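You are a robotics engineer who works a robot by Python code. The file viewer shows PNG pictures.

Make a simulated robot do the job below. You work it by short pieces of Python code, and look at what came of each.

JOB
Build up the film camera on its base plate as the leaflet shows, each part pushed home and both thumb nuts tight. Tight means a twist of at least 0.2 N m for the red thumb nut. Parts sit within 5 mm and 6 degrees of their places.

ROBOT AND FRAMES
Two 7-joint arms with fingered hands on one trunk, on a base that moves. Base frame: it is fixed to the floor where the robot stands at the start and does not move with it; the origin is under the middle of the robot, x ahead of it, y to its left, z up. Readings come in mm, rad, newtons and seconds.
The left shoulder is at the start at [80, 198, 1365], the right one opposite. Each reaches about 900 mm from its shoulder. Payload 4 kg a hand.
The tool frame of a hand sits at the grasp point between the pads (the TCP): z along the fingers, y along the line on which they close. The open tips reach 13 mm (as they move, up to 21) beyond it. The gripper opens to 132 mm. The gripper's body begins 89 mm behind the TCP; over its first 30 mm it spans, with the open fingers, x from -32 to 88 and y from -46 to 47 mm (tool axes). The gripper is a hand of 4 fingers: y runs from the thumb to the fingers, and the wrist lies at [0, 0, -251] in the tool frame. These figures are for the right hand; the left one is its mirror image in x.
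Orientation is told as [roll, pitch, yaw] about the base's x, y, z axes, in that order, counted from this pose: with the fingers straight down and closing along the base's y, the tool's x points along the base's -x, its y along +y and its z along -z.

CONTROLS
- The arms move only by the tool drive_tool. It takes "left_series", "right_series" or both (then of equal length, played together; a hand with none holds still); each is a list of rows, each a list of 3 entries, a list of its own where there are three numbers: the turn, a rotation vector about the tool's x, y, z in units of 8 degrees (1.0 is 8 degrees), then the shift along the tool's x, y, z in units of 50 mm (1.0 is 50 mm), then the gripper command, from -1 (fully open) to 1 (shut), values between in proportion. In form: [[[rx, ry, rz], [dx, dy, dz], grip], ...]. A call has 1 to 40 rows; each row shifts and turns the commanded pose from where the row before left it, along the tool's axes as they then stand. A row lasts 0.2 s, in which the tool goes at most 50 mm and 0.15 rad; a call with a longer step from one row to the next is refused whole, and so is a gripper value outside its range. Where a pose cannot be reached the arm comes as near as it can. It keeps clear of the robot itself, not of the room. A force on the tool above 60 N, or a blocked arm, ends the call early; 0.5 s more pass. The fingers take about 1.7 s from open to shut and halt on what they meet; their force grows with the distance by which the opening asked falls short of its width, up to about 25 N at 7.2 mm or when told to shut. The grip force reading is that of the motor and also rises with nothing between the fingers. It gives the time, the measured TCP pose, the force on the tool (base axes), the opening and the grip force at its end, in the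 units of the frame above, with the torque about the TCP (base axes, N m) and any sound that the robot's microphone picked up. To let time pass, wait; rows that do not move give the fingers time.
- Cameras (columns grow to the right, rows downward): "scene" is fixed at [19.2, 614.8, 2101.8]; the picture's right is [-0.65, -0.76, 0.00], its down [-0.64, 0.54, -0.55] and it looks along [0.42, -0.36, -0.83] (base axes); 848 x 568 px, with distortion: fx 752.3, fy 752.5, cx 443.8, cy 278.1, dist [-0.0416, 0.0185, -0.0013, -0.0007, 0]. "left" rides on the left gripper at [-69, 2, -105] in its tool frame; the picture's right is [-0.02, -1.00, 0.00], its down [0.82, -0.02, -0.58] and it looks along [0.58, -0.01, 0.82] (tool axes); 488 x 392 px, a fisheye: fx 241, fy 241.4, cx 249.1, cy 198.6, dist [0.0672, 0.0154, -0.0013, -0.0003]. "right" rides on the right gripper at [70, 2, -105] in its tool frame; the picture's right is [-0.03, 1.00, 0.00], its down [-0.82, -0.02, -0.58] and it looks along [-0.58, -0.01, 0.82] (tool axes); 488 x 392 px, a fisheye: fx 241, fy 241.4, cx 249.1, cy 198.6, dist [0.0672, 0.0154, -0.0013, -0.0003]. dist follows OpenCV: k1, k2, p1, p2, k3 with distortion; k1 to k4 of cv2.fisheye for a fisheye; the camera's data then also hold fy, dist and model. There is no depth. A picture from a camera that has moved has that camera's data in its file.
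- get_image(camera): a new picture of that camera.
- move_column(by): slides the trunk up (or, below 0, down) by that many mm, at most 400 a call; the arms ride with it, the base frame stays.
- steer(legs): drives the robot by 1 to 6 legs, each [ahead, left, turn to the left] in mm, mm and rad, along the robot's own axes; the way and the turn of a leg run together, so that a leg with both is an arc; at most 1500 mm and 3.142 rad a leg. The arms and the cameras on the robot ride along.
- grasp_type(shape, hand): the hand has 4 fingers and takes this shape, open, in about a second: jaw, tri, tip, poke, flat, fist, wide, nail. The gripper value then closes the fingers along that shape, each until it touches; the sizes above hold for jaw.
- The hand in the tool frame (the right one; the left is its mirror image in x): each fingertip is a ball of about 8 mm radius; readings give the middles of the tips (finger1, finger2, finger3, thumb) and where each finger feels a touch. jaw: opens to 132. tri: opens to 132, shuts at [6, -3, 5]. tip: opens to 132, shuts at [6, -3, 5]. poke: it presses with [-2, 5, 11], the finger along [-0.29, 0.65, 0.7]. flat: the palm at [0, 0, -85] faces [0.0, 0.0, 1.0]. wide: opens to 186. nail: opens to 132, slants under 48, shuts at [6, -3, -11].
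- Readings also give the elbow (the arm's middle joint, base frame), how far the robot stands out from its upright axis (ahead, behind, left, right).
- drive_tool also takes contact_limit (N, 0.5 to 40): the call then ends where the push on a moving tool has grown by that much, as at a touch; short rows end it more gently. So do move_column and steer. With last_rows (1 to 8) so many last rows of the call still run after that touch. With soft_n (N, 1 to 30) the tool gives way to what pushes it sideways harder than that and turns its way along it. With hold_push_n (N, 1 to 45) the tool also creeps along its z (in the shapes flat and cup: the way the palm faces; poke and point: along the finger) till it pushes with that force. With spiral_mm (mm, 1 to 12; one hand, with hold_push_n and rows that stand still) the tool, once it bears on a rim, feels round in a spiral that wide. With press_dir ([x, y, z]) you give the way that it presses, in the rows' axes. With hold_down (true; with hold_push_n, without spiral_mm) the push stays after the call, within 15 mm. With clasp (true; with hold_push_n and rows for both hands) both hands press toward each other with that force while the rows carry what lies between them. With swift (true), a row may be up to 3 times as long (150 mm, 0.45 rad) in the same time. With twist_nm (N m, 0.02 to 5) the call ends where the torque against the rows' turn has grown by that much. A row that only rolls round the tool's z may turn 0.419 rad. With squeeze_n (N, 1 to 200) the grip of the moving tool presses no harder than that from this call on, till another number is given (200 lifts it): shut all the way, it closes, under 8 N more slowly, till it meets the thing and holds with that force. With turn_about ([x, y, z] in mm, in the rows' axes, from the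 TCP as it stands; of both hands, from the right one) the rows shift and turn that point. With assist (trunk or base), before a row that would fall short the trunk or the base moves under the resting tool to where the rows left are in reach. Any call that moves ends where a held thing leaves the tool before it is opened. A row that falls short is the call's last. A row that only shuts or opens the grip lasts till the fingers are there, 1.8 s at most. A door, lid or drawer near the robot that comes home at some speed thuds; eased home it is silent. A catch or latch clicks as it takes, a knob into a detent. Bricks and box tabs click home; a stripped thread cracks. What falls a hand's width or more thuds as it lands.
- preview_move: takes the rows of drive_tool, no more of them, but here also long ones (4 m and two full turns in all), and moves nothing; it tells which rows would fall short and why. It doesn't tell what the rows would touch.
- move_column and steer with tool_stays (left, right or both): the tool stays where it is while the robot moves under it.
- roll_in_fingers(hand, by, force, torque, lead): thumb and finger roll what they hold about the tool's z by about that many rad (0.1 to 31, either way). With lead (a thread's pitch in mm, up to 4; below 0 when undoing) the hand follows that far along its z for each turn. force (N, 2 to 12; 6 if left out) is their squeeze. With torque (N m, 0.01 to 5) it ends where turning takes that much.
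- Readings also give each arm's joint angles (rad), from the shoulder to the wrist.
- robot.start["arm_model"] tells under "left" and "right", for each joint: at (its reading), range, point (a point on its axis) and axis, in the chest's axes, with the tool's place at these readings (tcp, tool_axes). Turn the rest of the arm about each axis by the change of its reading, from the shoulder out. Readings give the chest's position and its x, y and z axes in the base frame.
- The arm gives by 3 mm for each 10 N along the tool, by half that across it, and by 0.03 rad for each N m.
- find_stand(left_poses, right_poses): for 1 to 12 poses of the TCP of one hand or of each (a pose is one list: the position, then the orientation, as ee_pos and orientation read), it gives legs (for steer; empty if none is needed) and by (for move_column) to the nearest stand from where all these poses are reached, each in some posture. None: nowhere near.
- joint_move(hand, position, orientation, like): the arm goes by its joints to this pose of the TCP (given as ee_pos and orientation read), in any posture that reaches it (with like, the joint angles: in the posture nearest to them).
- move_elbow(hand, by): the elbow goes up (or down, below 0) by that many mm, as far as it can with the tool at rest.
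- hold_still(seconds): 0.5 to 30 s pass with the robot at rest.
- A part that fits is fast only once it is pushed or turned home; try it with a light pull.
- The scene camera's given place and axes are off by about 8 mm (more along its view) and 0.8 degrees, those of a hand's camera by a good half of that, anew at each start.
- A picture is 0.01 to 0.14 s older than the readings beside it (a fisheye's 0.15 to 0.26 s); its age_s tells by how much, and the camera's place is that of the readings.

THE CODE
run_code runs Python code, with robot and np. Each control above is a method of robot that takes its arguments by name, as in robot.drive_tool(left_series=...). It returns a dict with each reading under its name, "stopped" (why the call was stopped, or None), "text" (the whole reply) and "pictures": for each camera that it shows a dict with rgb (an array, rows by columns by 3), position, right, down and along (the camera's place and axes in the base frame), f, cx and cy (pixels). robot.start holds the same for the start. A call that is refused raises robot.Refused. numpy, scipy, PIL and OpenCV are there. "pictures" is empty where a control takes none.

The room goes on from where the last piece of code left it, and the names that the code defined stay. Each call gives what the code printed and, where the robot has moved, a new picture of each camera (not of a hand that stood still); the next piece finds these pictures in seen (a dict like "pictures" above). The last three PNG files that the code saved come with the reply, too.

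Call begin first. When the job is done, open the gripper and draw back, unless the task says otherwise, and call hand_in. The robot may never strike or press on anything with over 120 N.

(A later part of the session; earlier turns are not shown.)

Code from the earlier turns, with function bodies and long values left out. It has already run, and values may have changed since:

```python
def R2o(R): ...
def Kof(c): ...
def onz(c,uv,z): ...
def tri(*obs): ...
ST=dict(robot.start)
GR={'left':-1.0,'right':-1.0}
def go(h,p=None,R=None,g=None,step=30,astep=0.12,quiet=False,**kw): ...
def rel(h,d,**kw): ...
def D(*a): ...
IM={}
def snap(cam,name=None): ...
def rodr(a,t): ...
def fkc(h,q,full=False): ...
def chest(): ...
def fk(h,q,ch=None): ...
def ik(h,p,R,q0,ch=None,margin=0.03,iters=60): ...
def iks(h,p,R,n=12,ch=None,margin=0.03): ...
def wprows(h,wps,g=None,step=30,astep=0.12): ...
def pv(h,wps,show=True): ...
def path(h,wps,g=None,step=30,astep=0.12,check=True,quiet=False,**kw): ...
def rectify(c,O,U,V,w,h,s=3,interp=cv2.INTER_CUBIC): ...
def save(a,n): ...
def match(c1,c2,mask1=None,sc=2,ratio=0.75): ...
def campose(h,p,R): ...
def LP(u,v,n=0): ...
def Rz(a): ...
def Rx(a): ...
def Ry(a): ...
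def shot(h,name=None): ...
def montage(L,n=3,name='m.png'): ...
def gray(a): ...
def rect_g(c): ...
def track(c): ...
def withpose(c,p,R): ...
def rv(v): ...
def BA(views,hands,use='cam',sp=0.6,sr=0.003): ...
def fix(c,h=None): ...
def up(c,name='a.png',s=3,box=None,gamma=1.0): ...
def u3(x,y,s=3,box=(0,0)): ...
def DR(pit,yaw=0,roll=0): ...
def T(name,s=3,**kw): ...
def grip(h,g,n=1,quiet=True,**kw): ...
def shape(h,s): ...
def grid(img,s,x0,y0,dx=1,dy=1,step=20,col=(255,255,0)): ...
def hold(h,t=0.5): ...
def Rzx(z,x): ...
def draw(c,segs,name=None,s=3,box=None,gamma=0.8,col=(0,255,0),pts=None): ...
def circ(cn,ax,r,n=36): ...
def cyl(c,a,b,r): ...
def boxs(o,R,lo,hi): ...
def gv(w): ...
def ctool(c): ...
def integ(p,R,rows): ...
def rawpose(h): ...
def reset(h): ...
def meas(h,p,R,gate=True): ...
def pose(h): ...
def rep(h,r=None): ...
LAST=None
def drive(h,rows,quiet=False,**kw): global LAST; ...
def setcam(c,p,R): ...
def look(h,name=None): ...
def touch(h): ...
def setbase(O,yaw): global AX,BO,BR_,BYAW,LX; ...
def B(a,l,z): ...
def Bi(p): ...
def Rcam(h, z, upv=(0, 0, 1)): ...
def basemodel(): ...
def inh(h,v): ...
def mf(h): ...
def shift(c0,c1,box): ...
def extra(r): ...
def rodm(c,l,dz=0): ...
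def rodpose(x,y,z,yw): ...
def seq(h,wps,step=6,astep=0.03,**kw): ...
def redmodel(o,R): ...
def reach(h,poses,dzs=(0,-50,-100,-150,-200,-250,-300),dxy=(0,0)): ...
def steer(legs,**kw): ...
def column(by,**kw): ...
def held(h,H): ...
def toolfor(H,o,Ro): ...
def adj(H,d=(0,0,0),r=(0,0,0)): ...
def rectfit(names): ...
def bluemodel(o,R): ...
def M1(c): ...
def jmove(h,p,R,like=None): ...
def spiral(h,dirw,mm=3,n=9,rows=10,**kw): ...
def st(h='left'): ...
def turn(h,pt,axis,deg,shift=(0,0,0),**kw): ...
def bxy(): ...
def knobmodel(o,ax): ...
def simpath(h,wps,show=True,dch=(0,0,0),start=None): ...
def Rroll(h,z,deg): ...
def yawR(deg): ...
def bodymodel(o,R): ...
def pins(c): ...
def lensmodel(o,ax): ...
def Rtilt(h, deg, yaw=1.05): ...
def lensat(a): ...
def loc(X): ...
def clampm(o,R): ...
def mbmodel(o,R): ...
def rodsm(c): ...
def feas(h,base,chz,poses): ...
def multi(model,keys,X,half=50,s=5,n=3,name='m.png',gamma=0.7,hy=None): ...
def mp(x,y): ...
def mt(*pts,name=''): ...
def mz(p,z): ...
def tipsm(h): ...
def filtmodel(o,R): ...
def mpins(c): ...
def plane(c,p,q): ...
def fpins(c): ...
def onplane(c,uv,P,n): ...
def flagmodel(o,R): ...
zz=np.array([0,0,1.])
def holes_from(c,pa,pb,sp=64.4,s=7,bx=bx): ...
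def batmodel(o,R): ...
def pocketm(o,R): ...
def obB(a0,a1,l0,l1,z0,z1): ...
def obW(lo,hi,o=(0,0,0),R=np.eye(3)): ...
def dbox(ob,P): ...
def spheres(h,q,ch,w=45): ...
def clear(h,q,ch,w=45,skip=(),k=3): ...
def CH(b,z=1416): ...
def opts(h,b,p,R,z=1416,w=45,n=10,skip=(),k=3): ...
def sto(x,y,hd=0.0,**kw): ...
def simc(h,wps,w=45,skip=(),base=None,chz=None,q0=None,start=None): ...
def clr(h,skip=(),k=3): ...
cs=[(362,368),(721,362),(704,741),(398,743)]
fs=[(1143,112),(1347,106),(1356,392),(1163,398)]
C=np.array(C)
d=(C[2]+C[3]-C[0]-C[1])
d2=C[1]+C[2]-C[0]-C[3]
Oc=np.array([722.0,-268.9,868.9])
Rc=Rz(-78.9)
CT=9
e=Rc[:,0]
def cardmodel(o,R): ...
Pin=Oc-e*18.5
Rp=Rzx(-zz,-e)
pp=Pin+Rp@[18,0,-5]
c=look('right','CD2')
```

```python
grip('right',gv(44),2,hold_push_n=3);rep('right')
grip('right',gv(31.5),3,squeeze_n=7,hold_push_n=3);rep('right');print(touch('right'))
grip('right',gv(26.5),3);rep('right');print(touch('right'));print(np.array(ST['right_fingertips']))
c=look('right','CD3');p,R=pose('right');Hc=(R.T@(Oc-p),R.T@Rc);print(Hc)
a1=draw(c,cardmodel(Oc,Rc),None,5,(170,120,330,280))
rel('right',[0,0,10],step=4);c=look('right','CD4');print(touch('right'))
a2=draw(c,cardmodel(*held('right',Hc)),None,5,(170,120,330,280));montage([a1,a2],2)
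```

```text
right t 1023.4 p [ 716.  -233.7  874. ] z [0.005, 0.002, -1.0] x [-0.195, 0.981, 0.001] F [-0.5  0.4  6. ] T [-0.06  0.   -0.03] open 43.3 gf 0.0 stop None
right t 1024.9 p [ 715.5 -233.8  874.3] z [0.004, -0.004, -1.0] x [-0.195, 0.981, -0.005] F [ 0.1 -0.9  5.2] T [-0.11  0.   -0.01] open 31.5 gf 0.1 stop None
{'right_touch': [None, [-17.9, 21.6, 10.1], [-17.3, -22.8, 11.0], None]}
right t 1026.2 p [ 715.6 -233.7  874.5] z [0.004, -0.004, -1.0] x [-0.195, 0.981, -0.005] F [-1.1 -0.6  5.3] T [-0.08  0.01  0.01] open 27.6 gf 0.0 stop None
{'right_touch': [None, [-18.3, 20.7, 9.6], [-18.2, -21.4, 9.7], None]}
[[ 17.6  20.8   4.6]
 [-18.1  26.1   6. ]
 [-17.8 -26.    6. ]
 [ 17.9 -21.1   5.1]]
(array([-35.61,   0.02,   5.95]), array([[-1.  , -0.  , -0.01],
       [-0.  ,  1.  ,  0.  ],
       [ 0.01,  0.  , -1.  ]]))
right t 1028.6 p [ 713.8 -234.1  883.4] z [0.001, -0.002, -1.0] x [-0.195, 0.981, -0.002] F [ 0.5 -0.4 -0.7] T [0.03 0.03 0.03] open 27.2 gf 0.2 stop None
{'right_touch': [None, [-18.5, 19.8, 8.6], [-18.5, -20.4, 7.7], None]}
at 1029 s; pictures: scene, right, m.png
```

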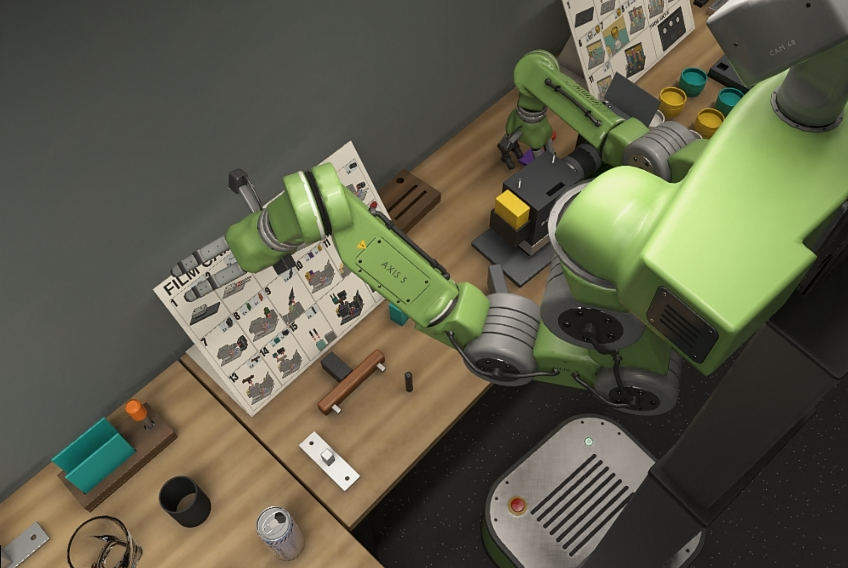

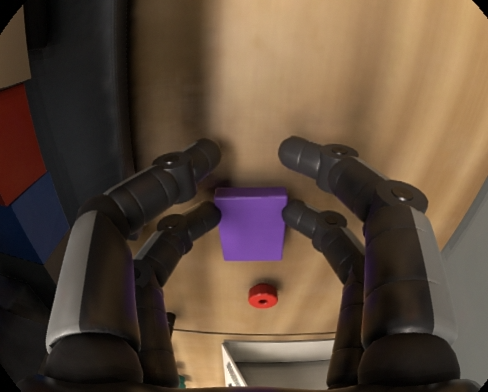

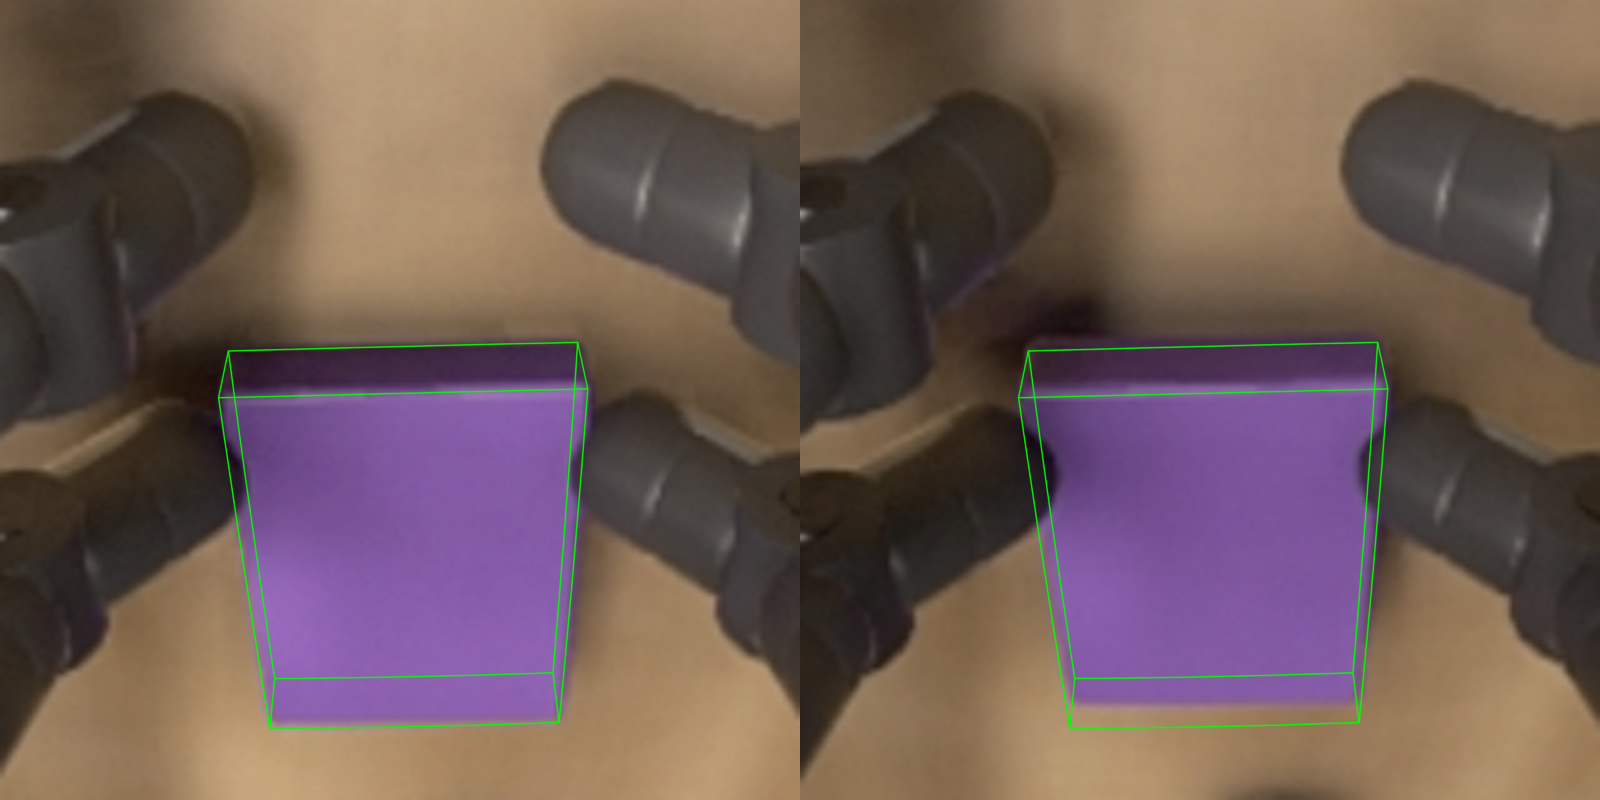

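```python
p,R=pose('right');go('right',[715.6,-233.7,872],Rp,step=2,contact_limit=2)
grip('right',gv(50),2);rel('right',[0,0,25],step=10)
shape('right','nail');grip('right',gv(47),3);rep('right');print(np.array(ST['right_fingertips']))
c=look('right','CD5');draw(c,cardmodel(Oc,Rc),'a.png',5,(130,90,370,290))
print(LAST['text'])
```

```text
right t 1030.4 p [ 714.7 -233.4  880.2] z [0.0, -0.002, -1.0] x [-0.195, 0.981, -0.002] F [ 0.1 -0.8 -0.2] T [-0.01 -0.03  0.02] open 26.2 gf 0.0 stop stopped in row 4 (right hand): the force on the tool changed by as much as was asked; the commanded pose now lies on the row's line, as far along as the tool got
right t 1032.4 p [ 714.8 -234.2  905.1] z [0.001, -0.002, -1.0] x [-0.195, 0.981, -0.002] F [ 0.1 -1.1  0.3] T [ 0.03 -0.01  0.01] open 49.3 gf 0.0 stop None
right t 1035.9 p [ 714.8 -234.6  904.9] z [0.001, -0.002, -1.0] x [-0.195, 0.981, -0.002] F [-0.1  0.3  0.1] T [-0.02  0.    0.03] open 47.8 gf 0.1 stop None
[[ 18.4  31.  -10.3]
 [-18.1  31.3 -10.7]
 [-18.3 -32.2 -10.9]
 [ 18.1 -31.1 -11.5]]
t: 1035.9
left_ee_pos: [644.1, 444.4, 1245.0]
left_orientation: [0.382, -0.592, -0.119]
left_force: [-0.4, -0.6, -0.1]
left_mean force: [-0.08, -0.28, 0.0]
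left_wrist_torque: [0.01, 0.01, -0.01]
left_opening: 130.6
left_grasp_force: 0.1
left_shape: jaw
left_fingertips: [[-18.3, 74.4, 4.9], [18.1, 74.1, 5.3], [17.9, -73.5, 5.7], [-19.3, -73.3, 4.6]]
left_joint angles: [0.578, -0.48, 1.682, 1.204, 0.773, -2.121, 1.749]
left_elbow: [304.7, 240.9, 1239.3]
right_ee_pos: [715.0, -235.7, 904.4]
right_orientation: [0.0, -0.002, -1.375]
right_force: [-0.1, 0.3, 0.1]
right_mean force: [-0.01, 0.12, 0.12]
right_wrist_torque: [-0.02, 0.0, 0.03]
right_opening: 47.8
right_grasp_force: 0.1
right_shape: nail
right_fingertips: [[18.4, 31.0, -10.3], [-18.1, 31.3, -10.7], [-18.3, -32.2, -10.9], [18.1, -31.1, -11.5]]
right_joint angles: [0.058, 0.129, 0.819, 0.672, 0.648, -1.974, 0.389]
right_elbow: [409.8, -213.9, 1179.5]
right joints allow a turn about the tool's z of: [2.618, -3.491]
trunk travel left (down, up): [-823.0, 17.0]
robot x, y, heading: [145.7, -7.1, -0.004]
stands out: [649.0, 275.0, 538.0, 286.0]
chest position: [150.7, -5.9, 1413.8]
chest axes: [[1.0, -0.0049, -0.0021], [0.0049, 1.0, -0.0003], [0.0021, 0.0003, 1.0]]
stops so far: 1
at 1036 s; pictures: scene, right, a.png
```

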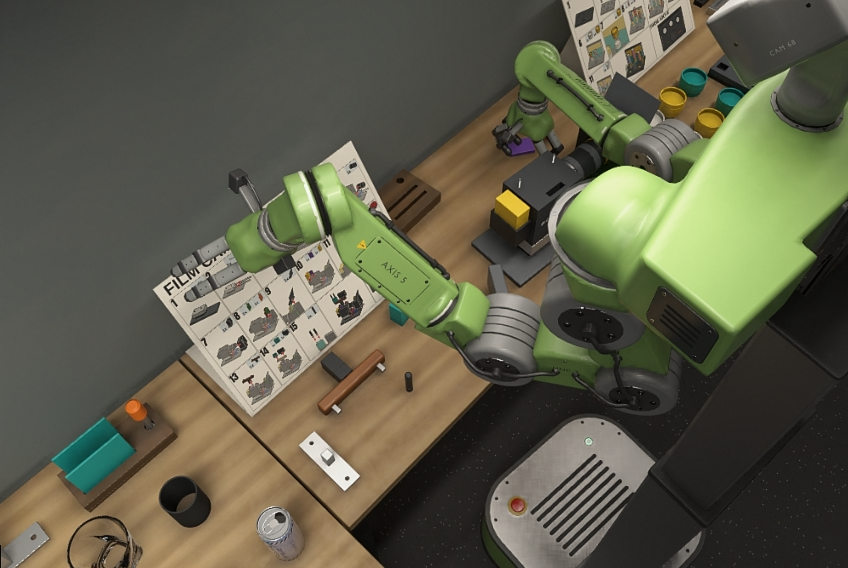

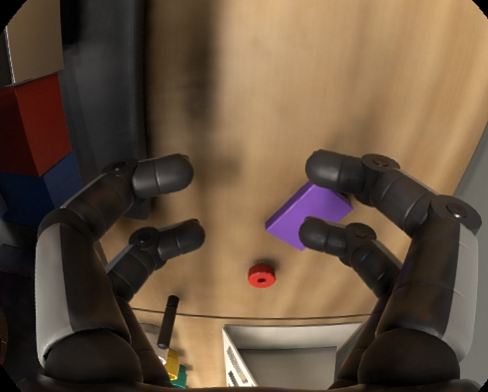

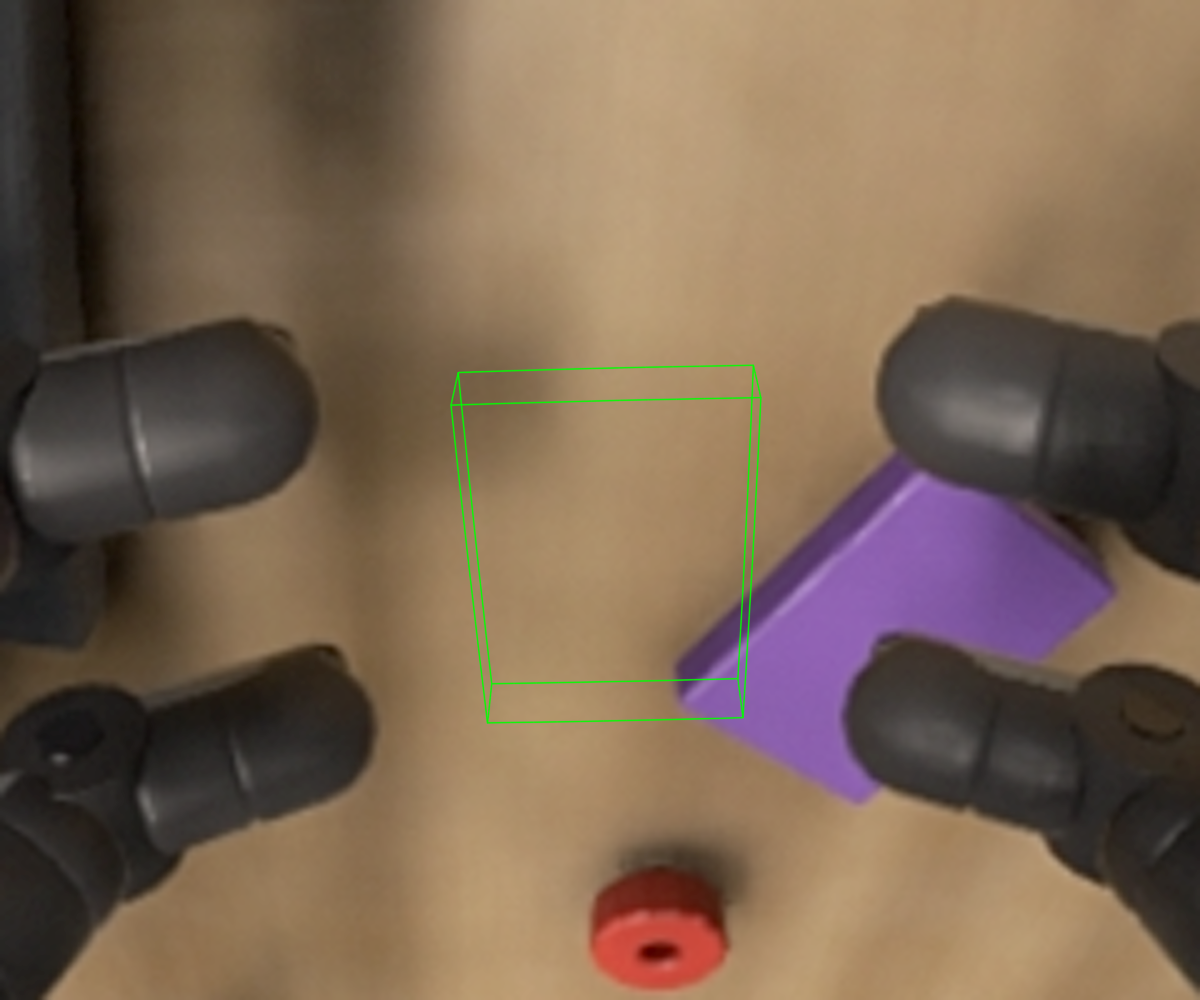

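```python
c=IM['CD5'];P=[onz(c,u3(*a,s=5,box=(130,90)),868.8) for a in[(683,706),(1114,592),(858,803)]];print(np.array(P))
Oc=(P[0]+P[1])/2;d=P[2]-P[1];ang=np.degrees(np.arctan2(d[1],d[0]));print(Oc,ang,np.linalg.norm(d),np.linalg.norm(P[2]-P[0]))
Rc=Rz(ang);e=Rc[:,0]
for sg in(1,-1):
    Rq=Rzx(-zz,sg*e);print(R2o(Rq));pq=np.array([Oc[0],Oc[1],865.]);opts('right',bxy()[:2] if bxy() is not None else (146,-7),pq,Rq,w=48,skip=('table',),k=4)
```

```text
[[ 737.14 -291.61  868.8 ]
 [ 796.24 -259.8   868.8 ]
 [ 770.73 -308.87  868.8 ]]
[ 766.69 -275.71  868.8 ] -117.47153290984501 55.30309233227431 37.75895201885938
[0.   0.   1.09]
   right [150.7  -5.9] [ 0.13  0.61  0.21  0.62  0.53 -1.73 -2.26] [(18, 'flag', 'fore'), (23, 'tabs', 'fore'), (33, 'nut1', 'f+18tip'), (36, 'mb', 'fore')]
   right [150.7  -5.9] [ 0.13  0.73 -0.09  0.84  0.56 -1.79 -2.24] [(17, 'flag', 'fore'), (17, 'tabs', 'fore'), (32, 'mb', 'fore'), (33, 'nut1', 'f+18tip')]
   right [150.7  -5.9] [ 0.13  0.86 -0.35  0.97  0.56 -1.79 -2.24] [(17, 'flag', 'fore'), (17, 'tabs', 'fore'), (32, 'mb', 'fore'), (33, 'nut1', 'f+18tip')]
[ 0.    0.   -2.05]
   right [150.7  -5.9] [ 0.13  0.57  0.44  0.36  0.49 -1.63  0.83] [(21, 'flag', 'fore'), (33, 'nut1', 'f-18tip'), (33, 'tabs', 'fore'), (36, 'nut1', 'f-18')]
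   right [150.7  -5.9] [ 0.13  0.74 -0.11  0.86  0.56 -1.79  0.91] [(17, 'flag', 'fore'), (17, 'tabs', 'fore'), (31, 'mb', 'fore'), (33, 'nut1', 'f-18tip')]
   right [150.7  -5.9] [ 0.13  0.89 -0.39  0.99  0.56 -1.79  0.9 ] [(17, 'flag', 'fore'), (18, 'tabs', 'fore'), (32, 'mb', 'fore'), (33, 'nut1', 'f-18tip')]
at 1036 s; pictures: none, as the robot has not moved
```

```python
Rq=Rzx(-zz,-e)
W=[((735,-250,950),Rq),((Oc[0],Oc[1],940),Rq)];simc('right',W,48,('table',));path('right',W);c=look('right','CD6')
go('right',(Oc[0],Oc[1],890),Rq);c=look('right','CD7');clr('right',('table',))
multi(cardmodel(Oc,Rc),['CD6','CD7'],Oc,half=60,s=6,n=2)
```

```text
[ 0.09  0.21  0.92  0.53  0.68 -2.04  1.07] err 0.0 m6 1.99 [(29, 'mb', 'f-18'), (38, 'bp2', 'f+18'), (40, 'bp2', 'f-18')]
[ 0.13  0.43  0.71  0.44  0.62 -1.92  0.97] err 0.0 m6 1.92 [(50, 'flag', 'fore'), (56, 'mb', 'f-18'), (66, 'nut1', 'f-18tip')]
right t 1038.5 p [ 766.8 -276.   939.6] z [-0.001, 0.001, -1.0] x [0.461, 0.887, -0.0] F [-0.2  0.   0. ] T [-0.03 -0.02  0.04] open 47.9 gf 0.0 stop None
right t 1039.8 p [ 766.7 -275.5  890. ] z [-0.001, 0.0, -1.0] x [0.461, 0.887, -0.0] F [-0.1 -0.2 -0.2] T [-0.02 -0.02 -0.01] open 47.9 gf 0.1 stop None
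right [ 0.13  0.48  0.57  0.41  0.54 -1.75  0.89] [(26, 'flag', 'fore'), (33, 'nut1', 'f-18tip'), (41, 'tabs', 'fore')]
at 1040 s; pictures: scene, right, m.png
```

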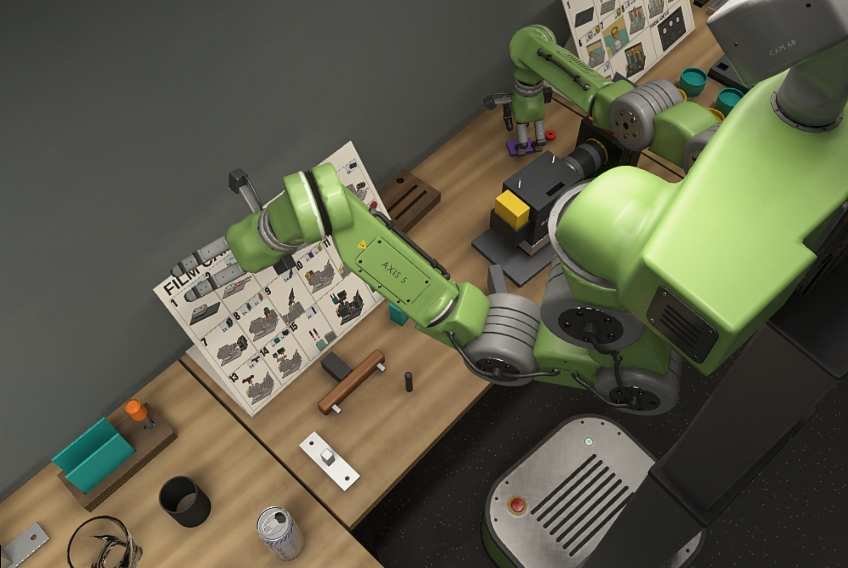

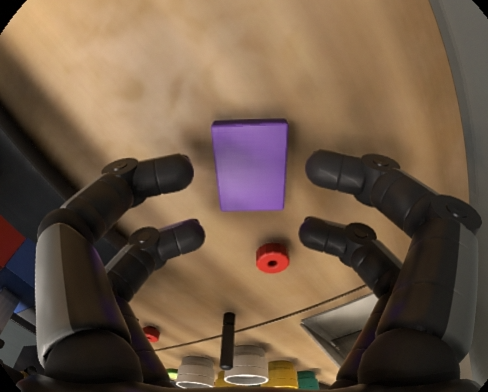

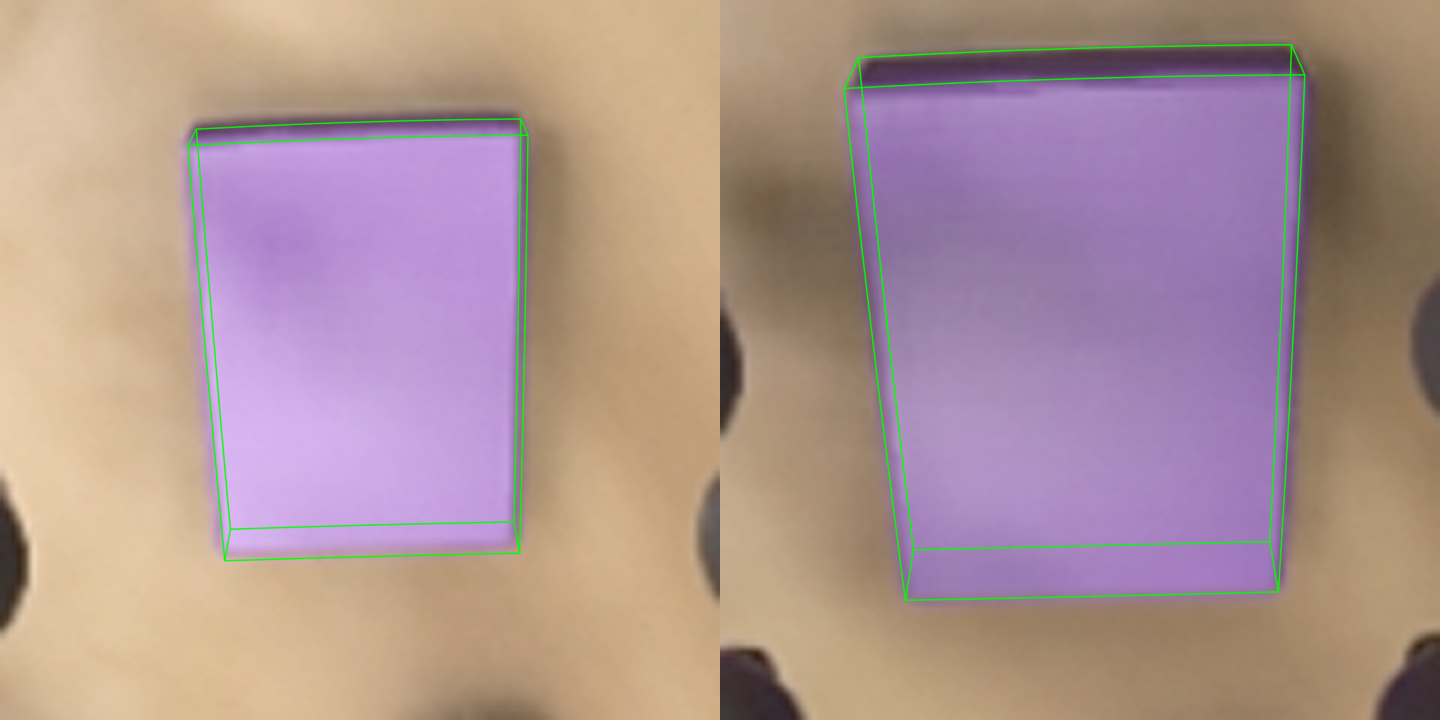

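```python
go('right',(Oc[0],Oc[1],872),Rq,step=10)
go('right',(Oc[0],Oc[1],852),Rq,step=2,contact_limit=2);mf('right');print(touch('right'));clr('right',('table',))
c=look('right','CD8');a1=draw(c,cardmodel(Oc,Rc),None,5,(170,100,330,280))
save(a1,'a.png')
```

```text
right t 1041.0 p [ 766.8 -275.7  872.3] z [-0.0, 0.0, -1.0] x [0.462, 0.887, 0.0] F [-0.3 -0.1  0.2] T [-0.03  0.04  0.  ] open 47.9 gf 0.2 stop None
right t 1043.4 p [ 767.5 -276.2  857.9] z [-0.002, 0.001, -1.0] x [0.461, 0.887, -0.0] F [ 0.3 -0.3 -0.3] T [ 0.    0.01 -0.01] open 48.1 gf 0.1 stop stopped in row 10 (right hand): the force on the tool changed by as much as was asked; the commanded pose now lies on the row's line, as far along as the tool got
meanF [-0.21 -0.15  0.09] T [ 0.03 -0.04 -0.01] B [ 94.4 190.5 857.9]
{}
right [ 0.13  0.57  0.42  0.36  0.48 -1.62  0.83] [(18, 'flag', 'fore'), (27, 'tabs', 'fore'), (33, 'nut1', 'f-18tip')]
at 1044 s; pictures: scene, right, a.png
```

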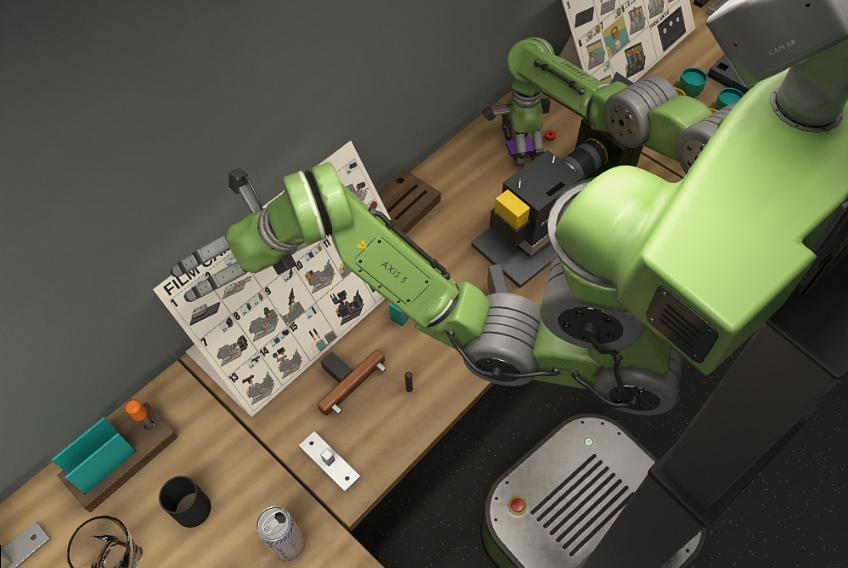

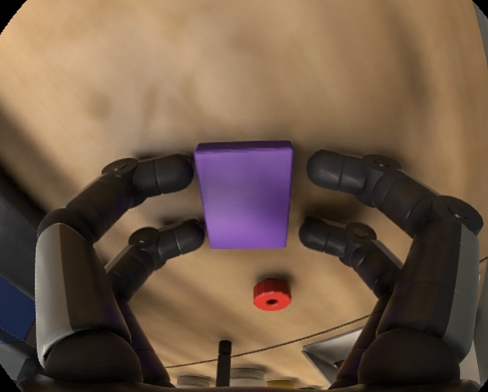

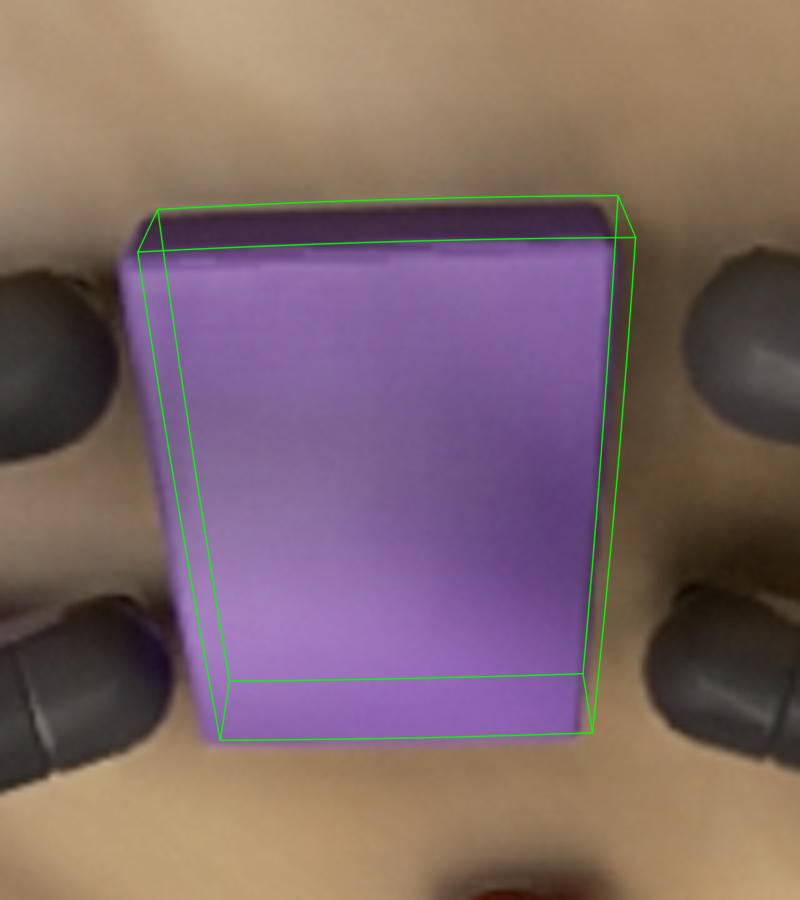

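```python
grip('right',GR['right'],2,hold_push_n=3);rep('right')
grip('right',1,1,squeeze_n=5,hold_push_n=3);rep('right');print(touch('right'));print(np.array(ST['right_fingertips']))
c=look('right','CD9');p,R=pose('right');Hc=(np.array([0,0,-(Oc[2]-p[2])]),np.diag([-1.,1,-1]));print(Hc)
a1=draw(c,cardmodel(*held('right',Hc)),None,5,(170,100,330,280))
rel('right',[0,0,8],step=4);c=look('right','CD10');print(touch('right'));print(np.array(ST['right_fingertips']))
a2=draw(c,cardmodel(*held('right',Hc)),None,5,(170,100,330,280));montage([a1,a2],2)
```

```text
right t 1045.0 p [ 767.7 -276.4  857.6] z [0.0, 0.0, -1.0] x [0.461, 0.887, 0.0] F [-0.5  0.3  2.9] T [-0.02  0.07 -0.02] open 48.5 gf 0.0 stop None
right t 1045.9 p [ 768.3 -276.7  858.3] z [0.0, 0.0, -1.0] x [0.461, 0.887, 0.0] F [-0.4  0.1  2.7] T [-0.05  0.03  0.04] open 37.8 gf 4.7 stop None
{'right_touch': [[18.3, 19.7, -10.3], [-18.0, 20.3, -8.4], [-17.6, -21.7, -9.2], [18.1, -19.7, -11.2]]}
[[ 17.6  26.  -10.9]
 [-18.4  27.  -11.8]
 [-18.4 -26.3 -11. ]
 [ 17.6 -26.5 -11.1]]
(array([  0.  ,   0.  , -11.65]), array([[-1.,  0.,  0.],
       [ 0.,  1.,  0.],
       [ 0.,  0., -1.]]))
right t 1047.3 p [ 766.6 -276.4  865.1] z [-0.001, 0.0, -1.0] x [0.461, 0.887, -0.0] F [-0.4 -1.1 -0.6] T [ 0.02  0.02 -0.01] open 36.7 gf 4.8 stop None
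{'right_touch': [[17.9, 19.6, -10.7], [-18.3, 19.4, -11.0], [-18.2, -21.6, -10.2], [17.7, -19.9, -11.0]]}
[[ 17.6  26.  -10.9]
 [-18.4  27.  -11.8]
 [-18.3 -26.7 -11.2]
 [ 17.6 -26.5 -11.1]]
at 1048 s; pictures: scene, right, m.png
```

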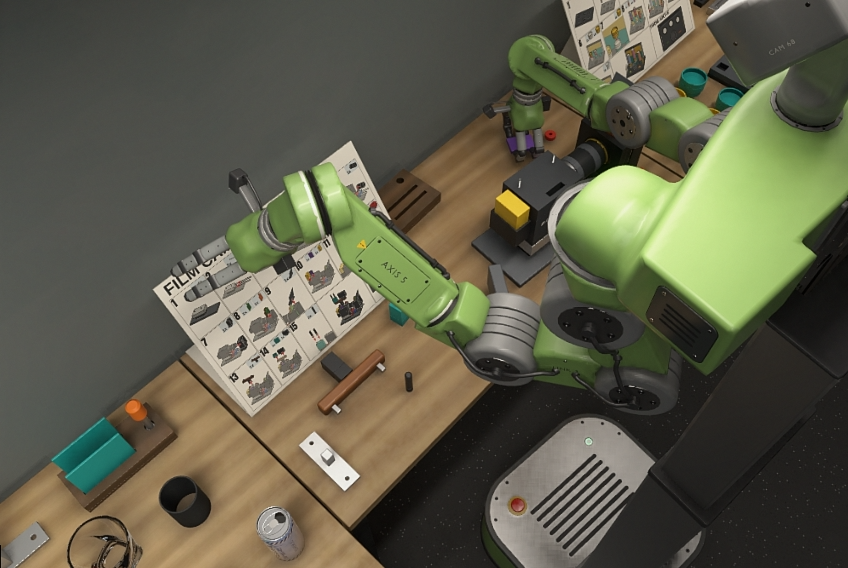

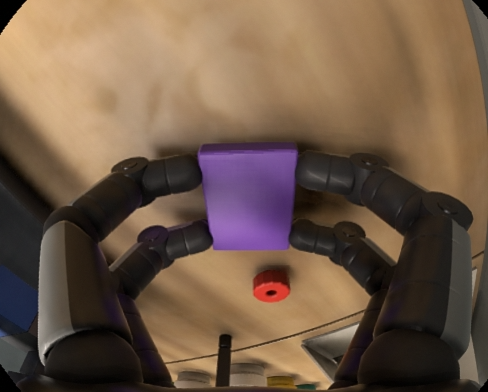

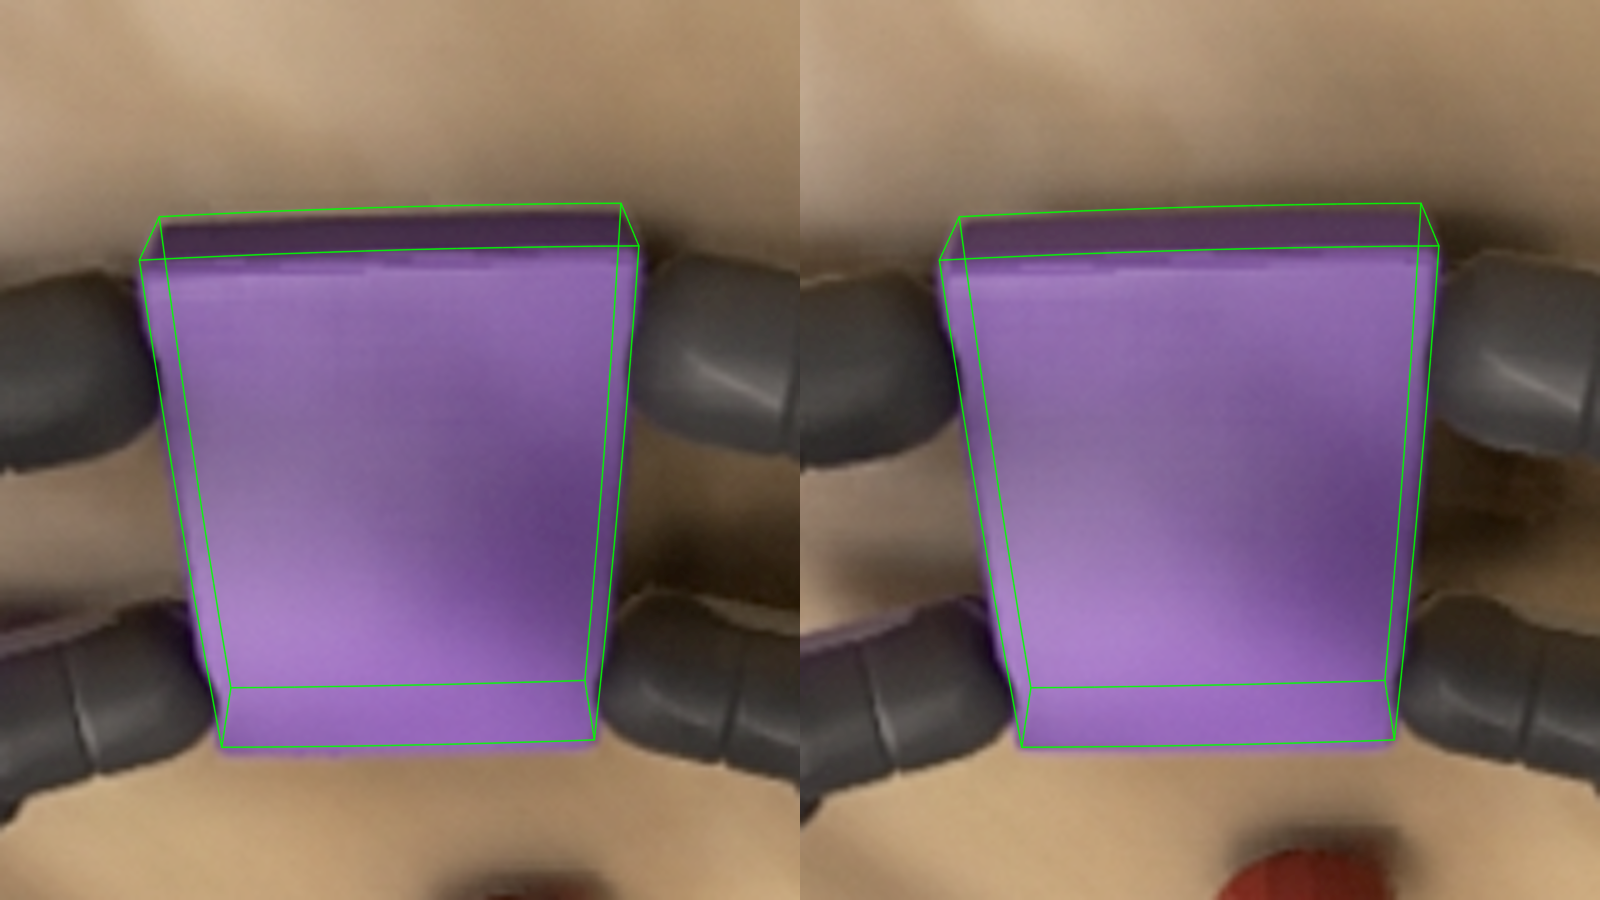

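```python
Hc=adj(Hc,(0.8,0,0))
W=[((766,-276,900),Rq),((760,-190,905),D(0,0,-80)),((750,-90,915),D(0,0,-30)),((735,10,925),D(0,0,6))]
simc('right',W,38,('table',));path('right',W,step=20,astep=0.1);print(touch('right'))
c=look('right','CD11');up(c,'a.png',3)
```

```text
[ 0.13  0.47  0.61  0.4   0.56 -1.78  0.9 ] err 0.0 m6 1.72 [(24, 'flag', 'fore'), (31, 'nut1', 'f-18tip'), (38, 'nut1', 'f-18')]
[-0.03  0.39  0.65  0.49  0.59 -1.86  0.44] err 0.0 m6 1.80 [(41, 'flag', 'fore'), (49, 'stud2', 'fore'), (52, 'tabs', 'fore')]
[-0.22  0.4   0.61  0.57  0.62 -1.92 -0.21] err 0.0 m6 1.87 [(27, 'stand', 'f+18tip'), (37, 'stand', 'f+18'), (40, 'stand', 'f-18tip')]
[-0.41  0.51  0.52  0.56  0.62 -1.93 -0.65] err 0.0 m6 1.93 [(22, 'stand', 'f+18tip'), (22, 'stand', 'f-18tip'), (36, 'bat', 'cam')]
right t 1053.9 p [734.9   9.7 923.8] z [0.0, -0.002, -1.0] x [-0.995, -0.103, 0.0] F [ 0.7 -0.4 -0.6] T [ 0.02 -0.02  0.05] open 36.7 gf 5.3 stop None
{'right_touch': [[18.6, 20.2, -11.2], [-18.8, 18.3, -10.8], [-18.4, -21.4, -11.3], [18.0, -19.3, -11.1]]}
at 1054 s; pictures: scene, right, a.png
```

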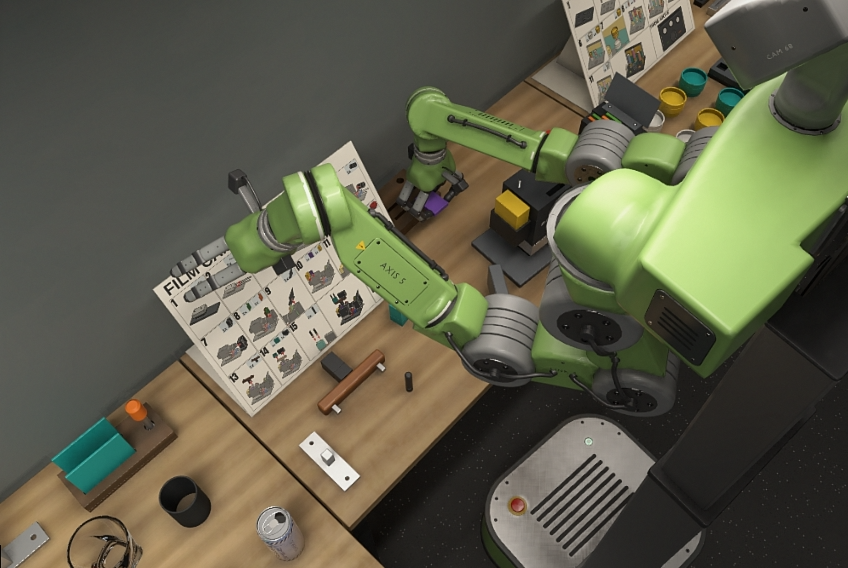

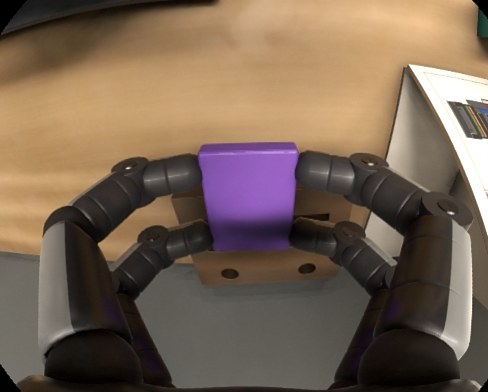

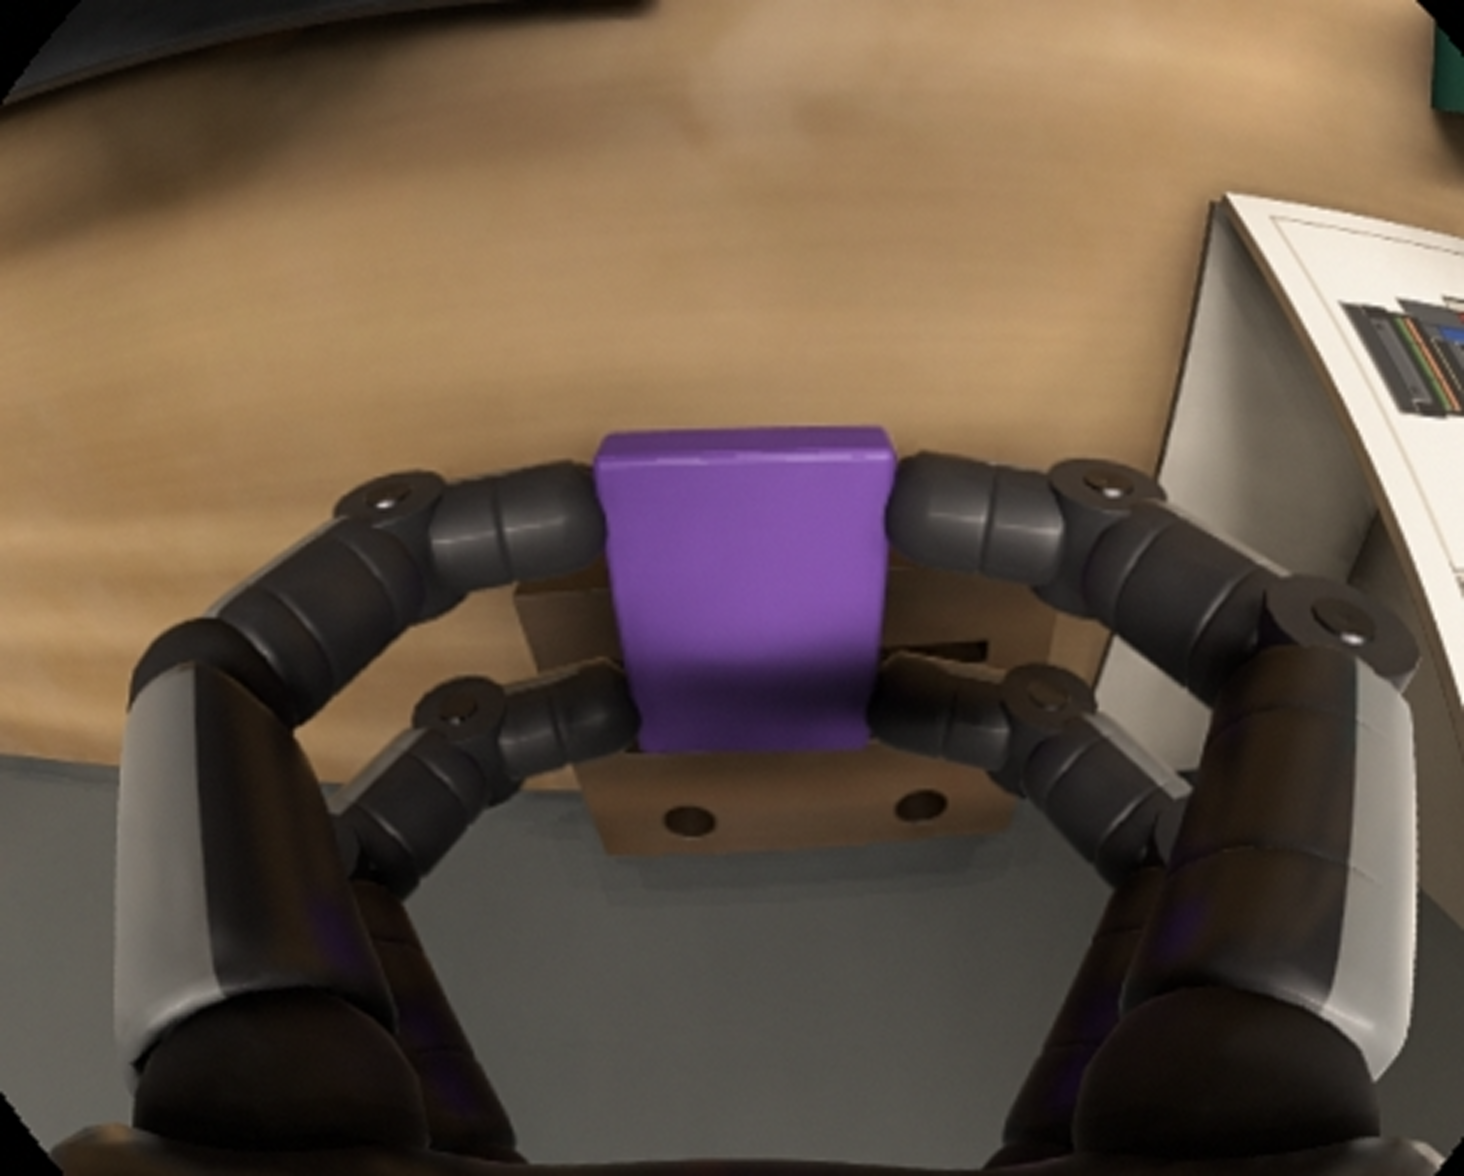

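```python
c=IM['CD11']
for a in[(515,598),(600,588),(900,570),(607,856),(1008,828),(988,642),(988,660)]: print(a,np.round(onz(c,u3(*a),884),1))
up(c,'a.png',7,(160,170,370,300),0.55)
up(IM['MO1'],'b.png',7,(330,90,450,220),0.7)
```

```text
(515, 598) [771.9 -45.1 884. ]
(600, 588) [767.4 -23.8 884. ]
(900, 570) [757.2  45.7 884. ]
(607, 856) [877.5 -28.6 884. ]
(1008, 828) [854.1 103.  884. ]
(988, 642) [776.9  72.8 884. ]
(988, 660) [782.7  74.5 884. ]
at 1054 s; pictures: a.png, b.png
```

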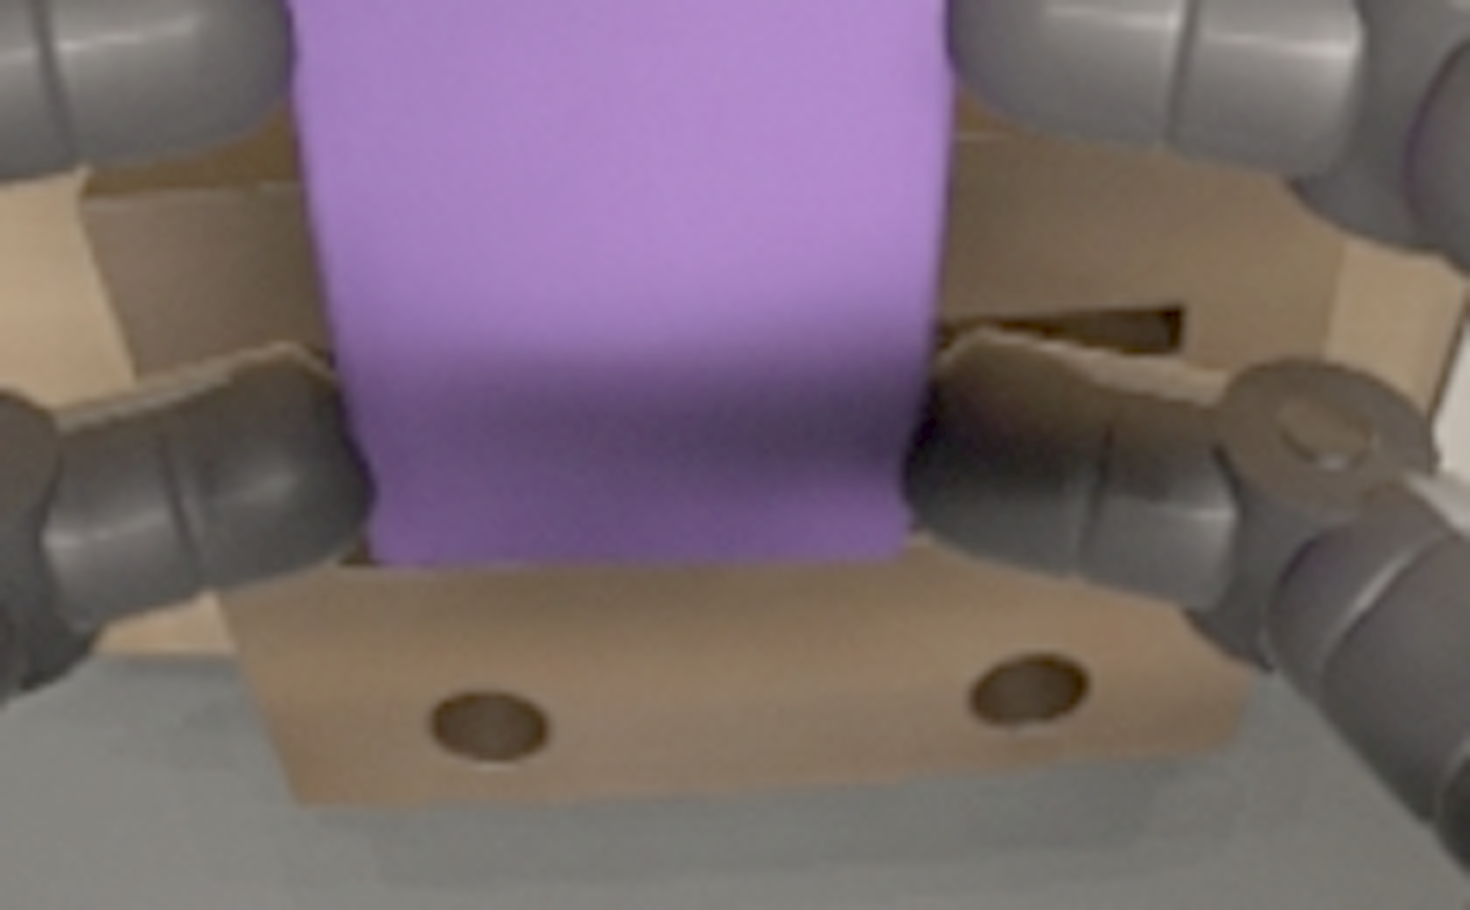

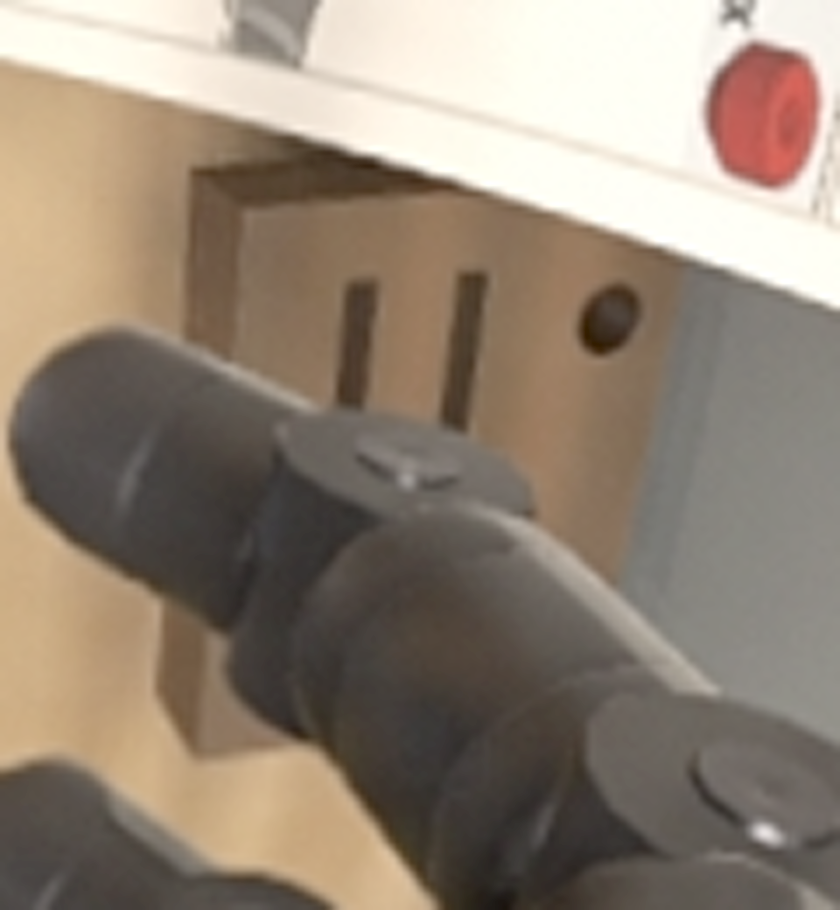

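```python
A=lambda x,y:(IM['CD11'],u3(x,y,7,(160,170)));Bq=lambda x,y:(IM['MO1'],u3(x,y,7,(330,90)))
for a,b in[((80,200),(195,755)),((1028,690),(608,318)),((1183,305),(347,282))]:
    X,er=tri(A(*a),Bq(*b));print(np.round(X,1),np.abs(er).max())
```

```text
[774.6 -47.  877.7] 1.2
[841.3  70.1 883.8] 0.9
[775.8  72.4 883.7] 0.8
at 1054 s; pictures: none, as the robot has not moved
```

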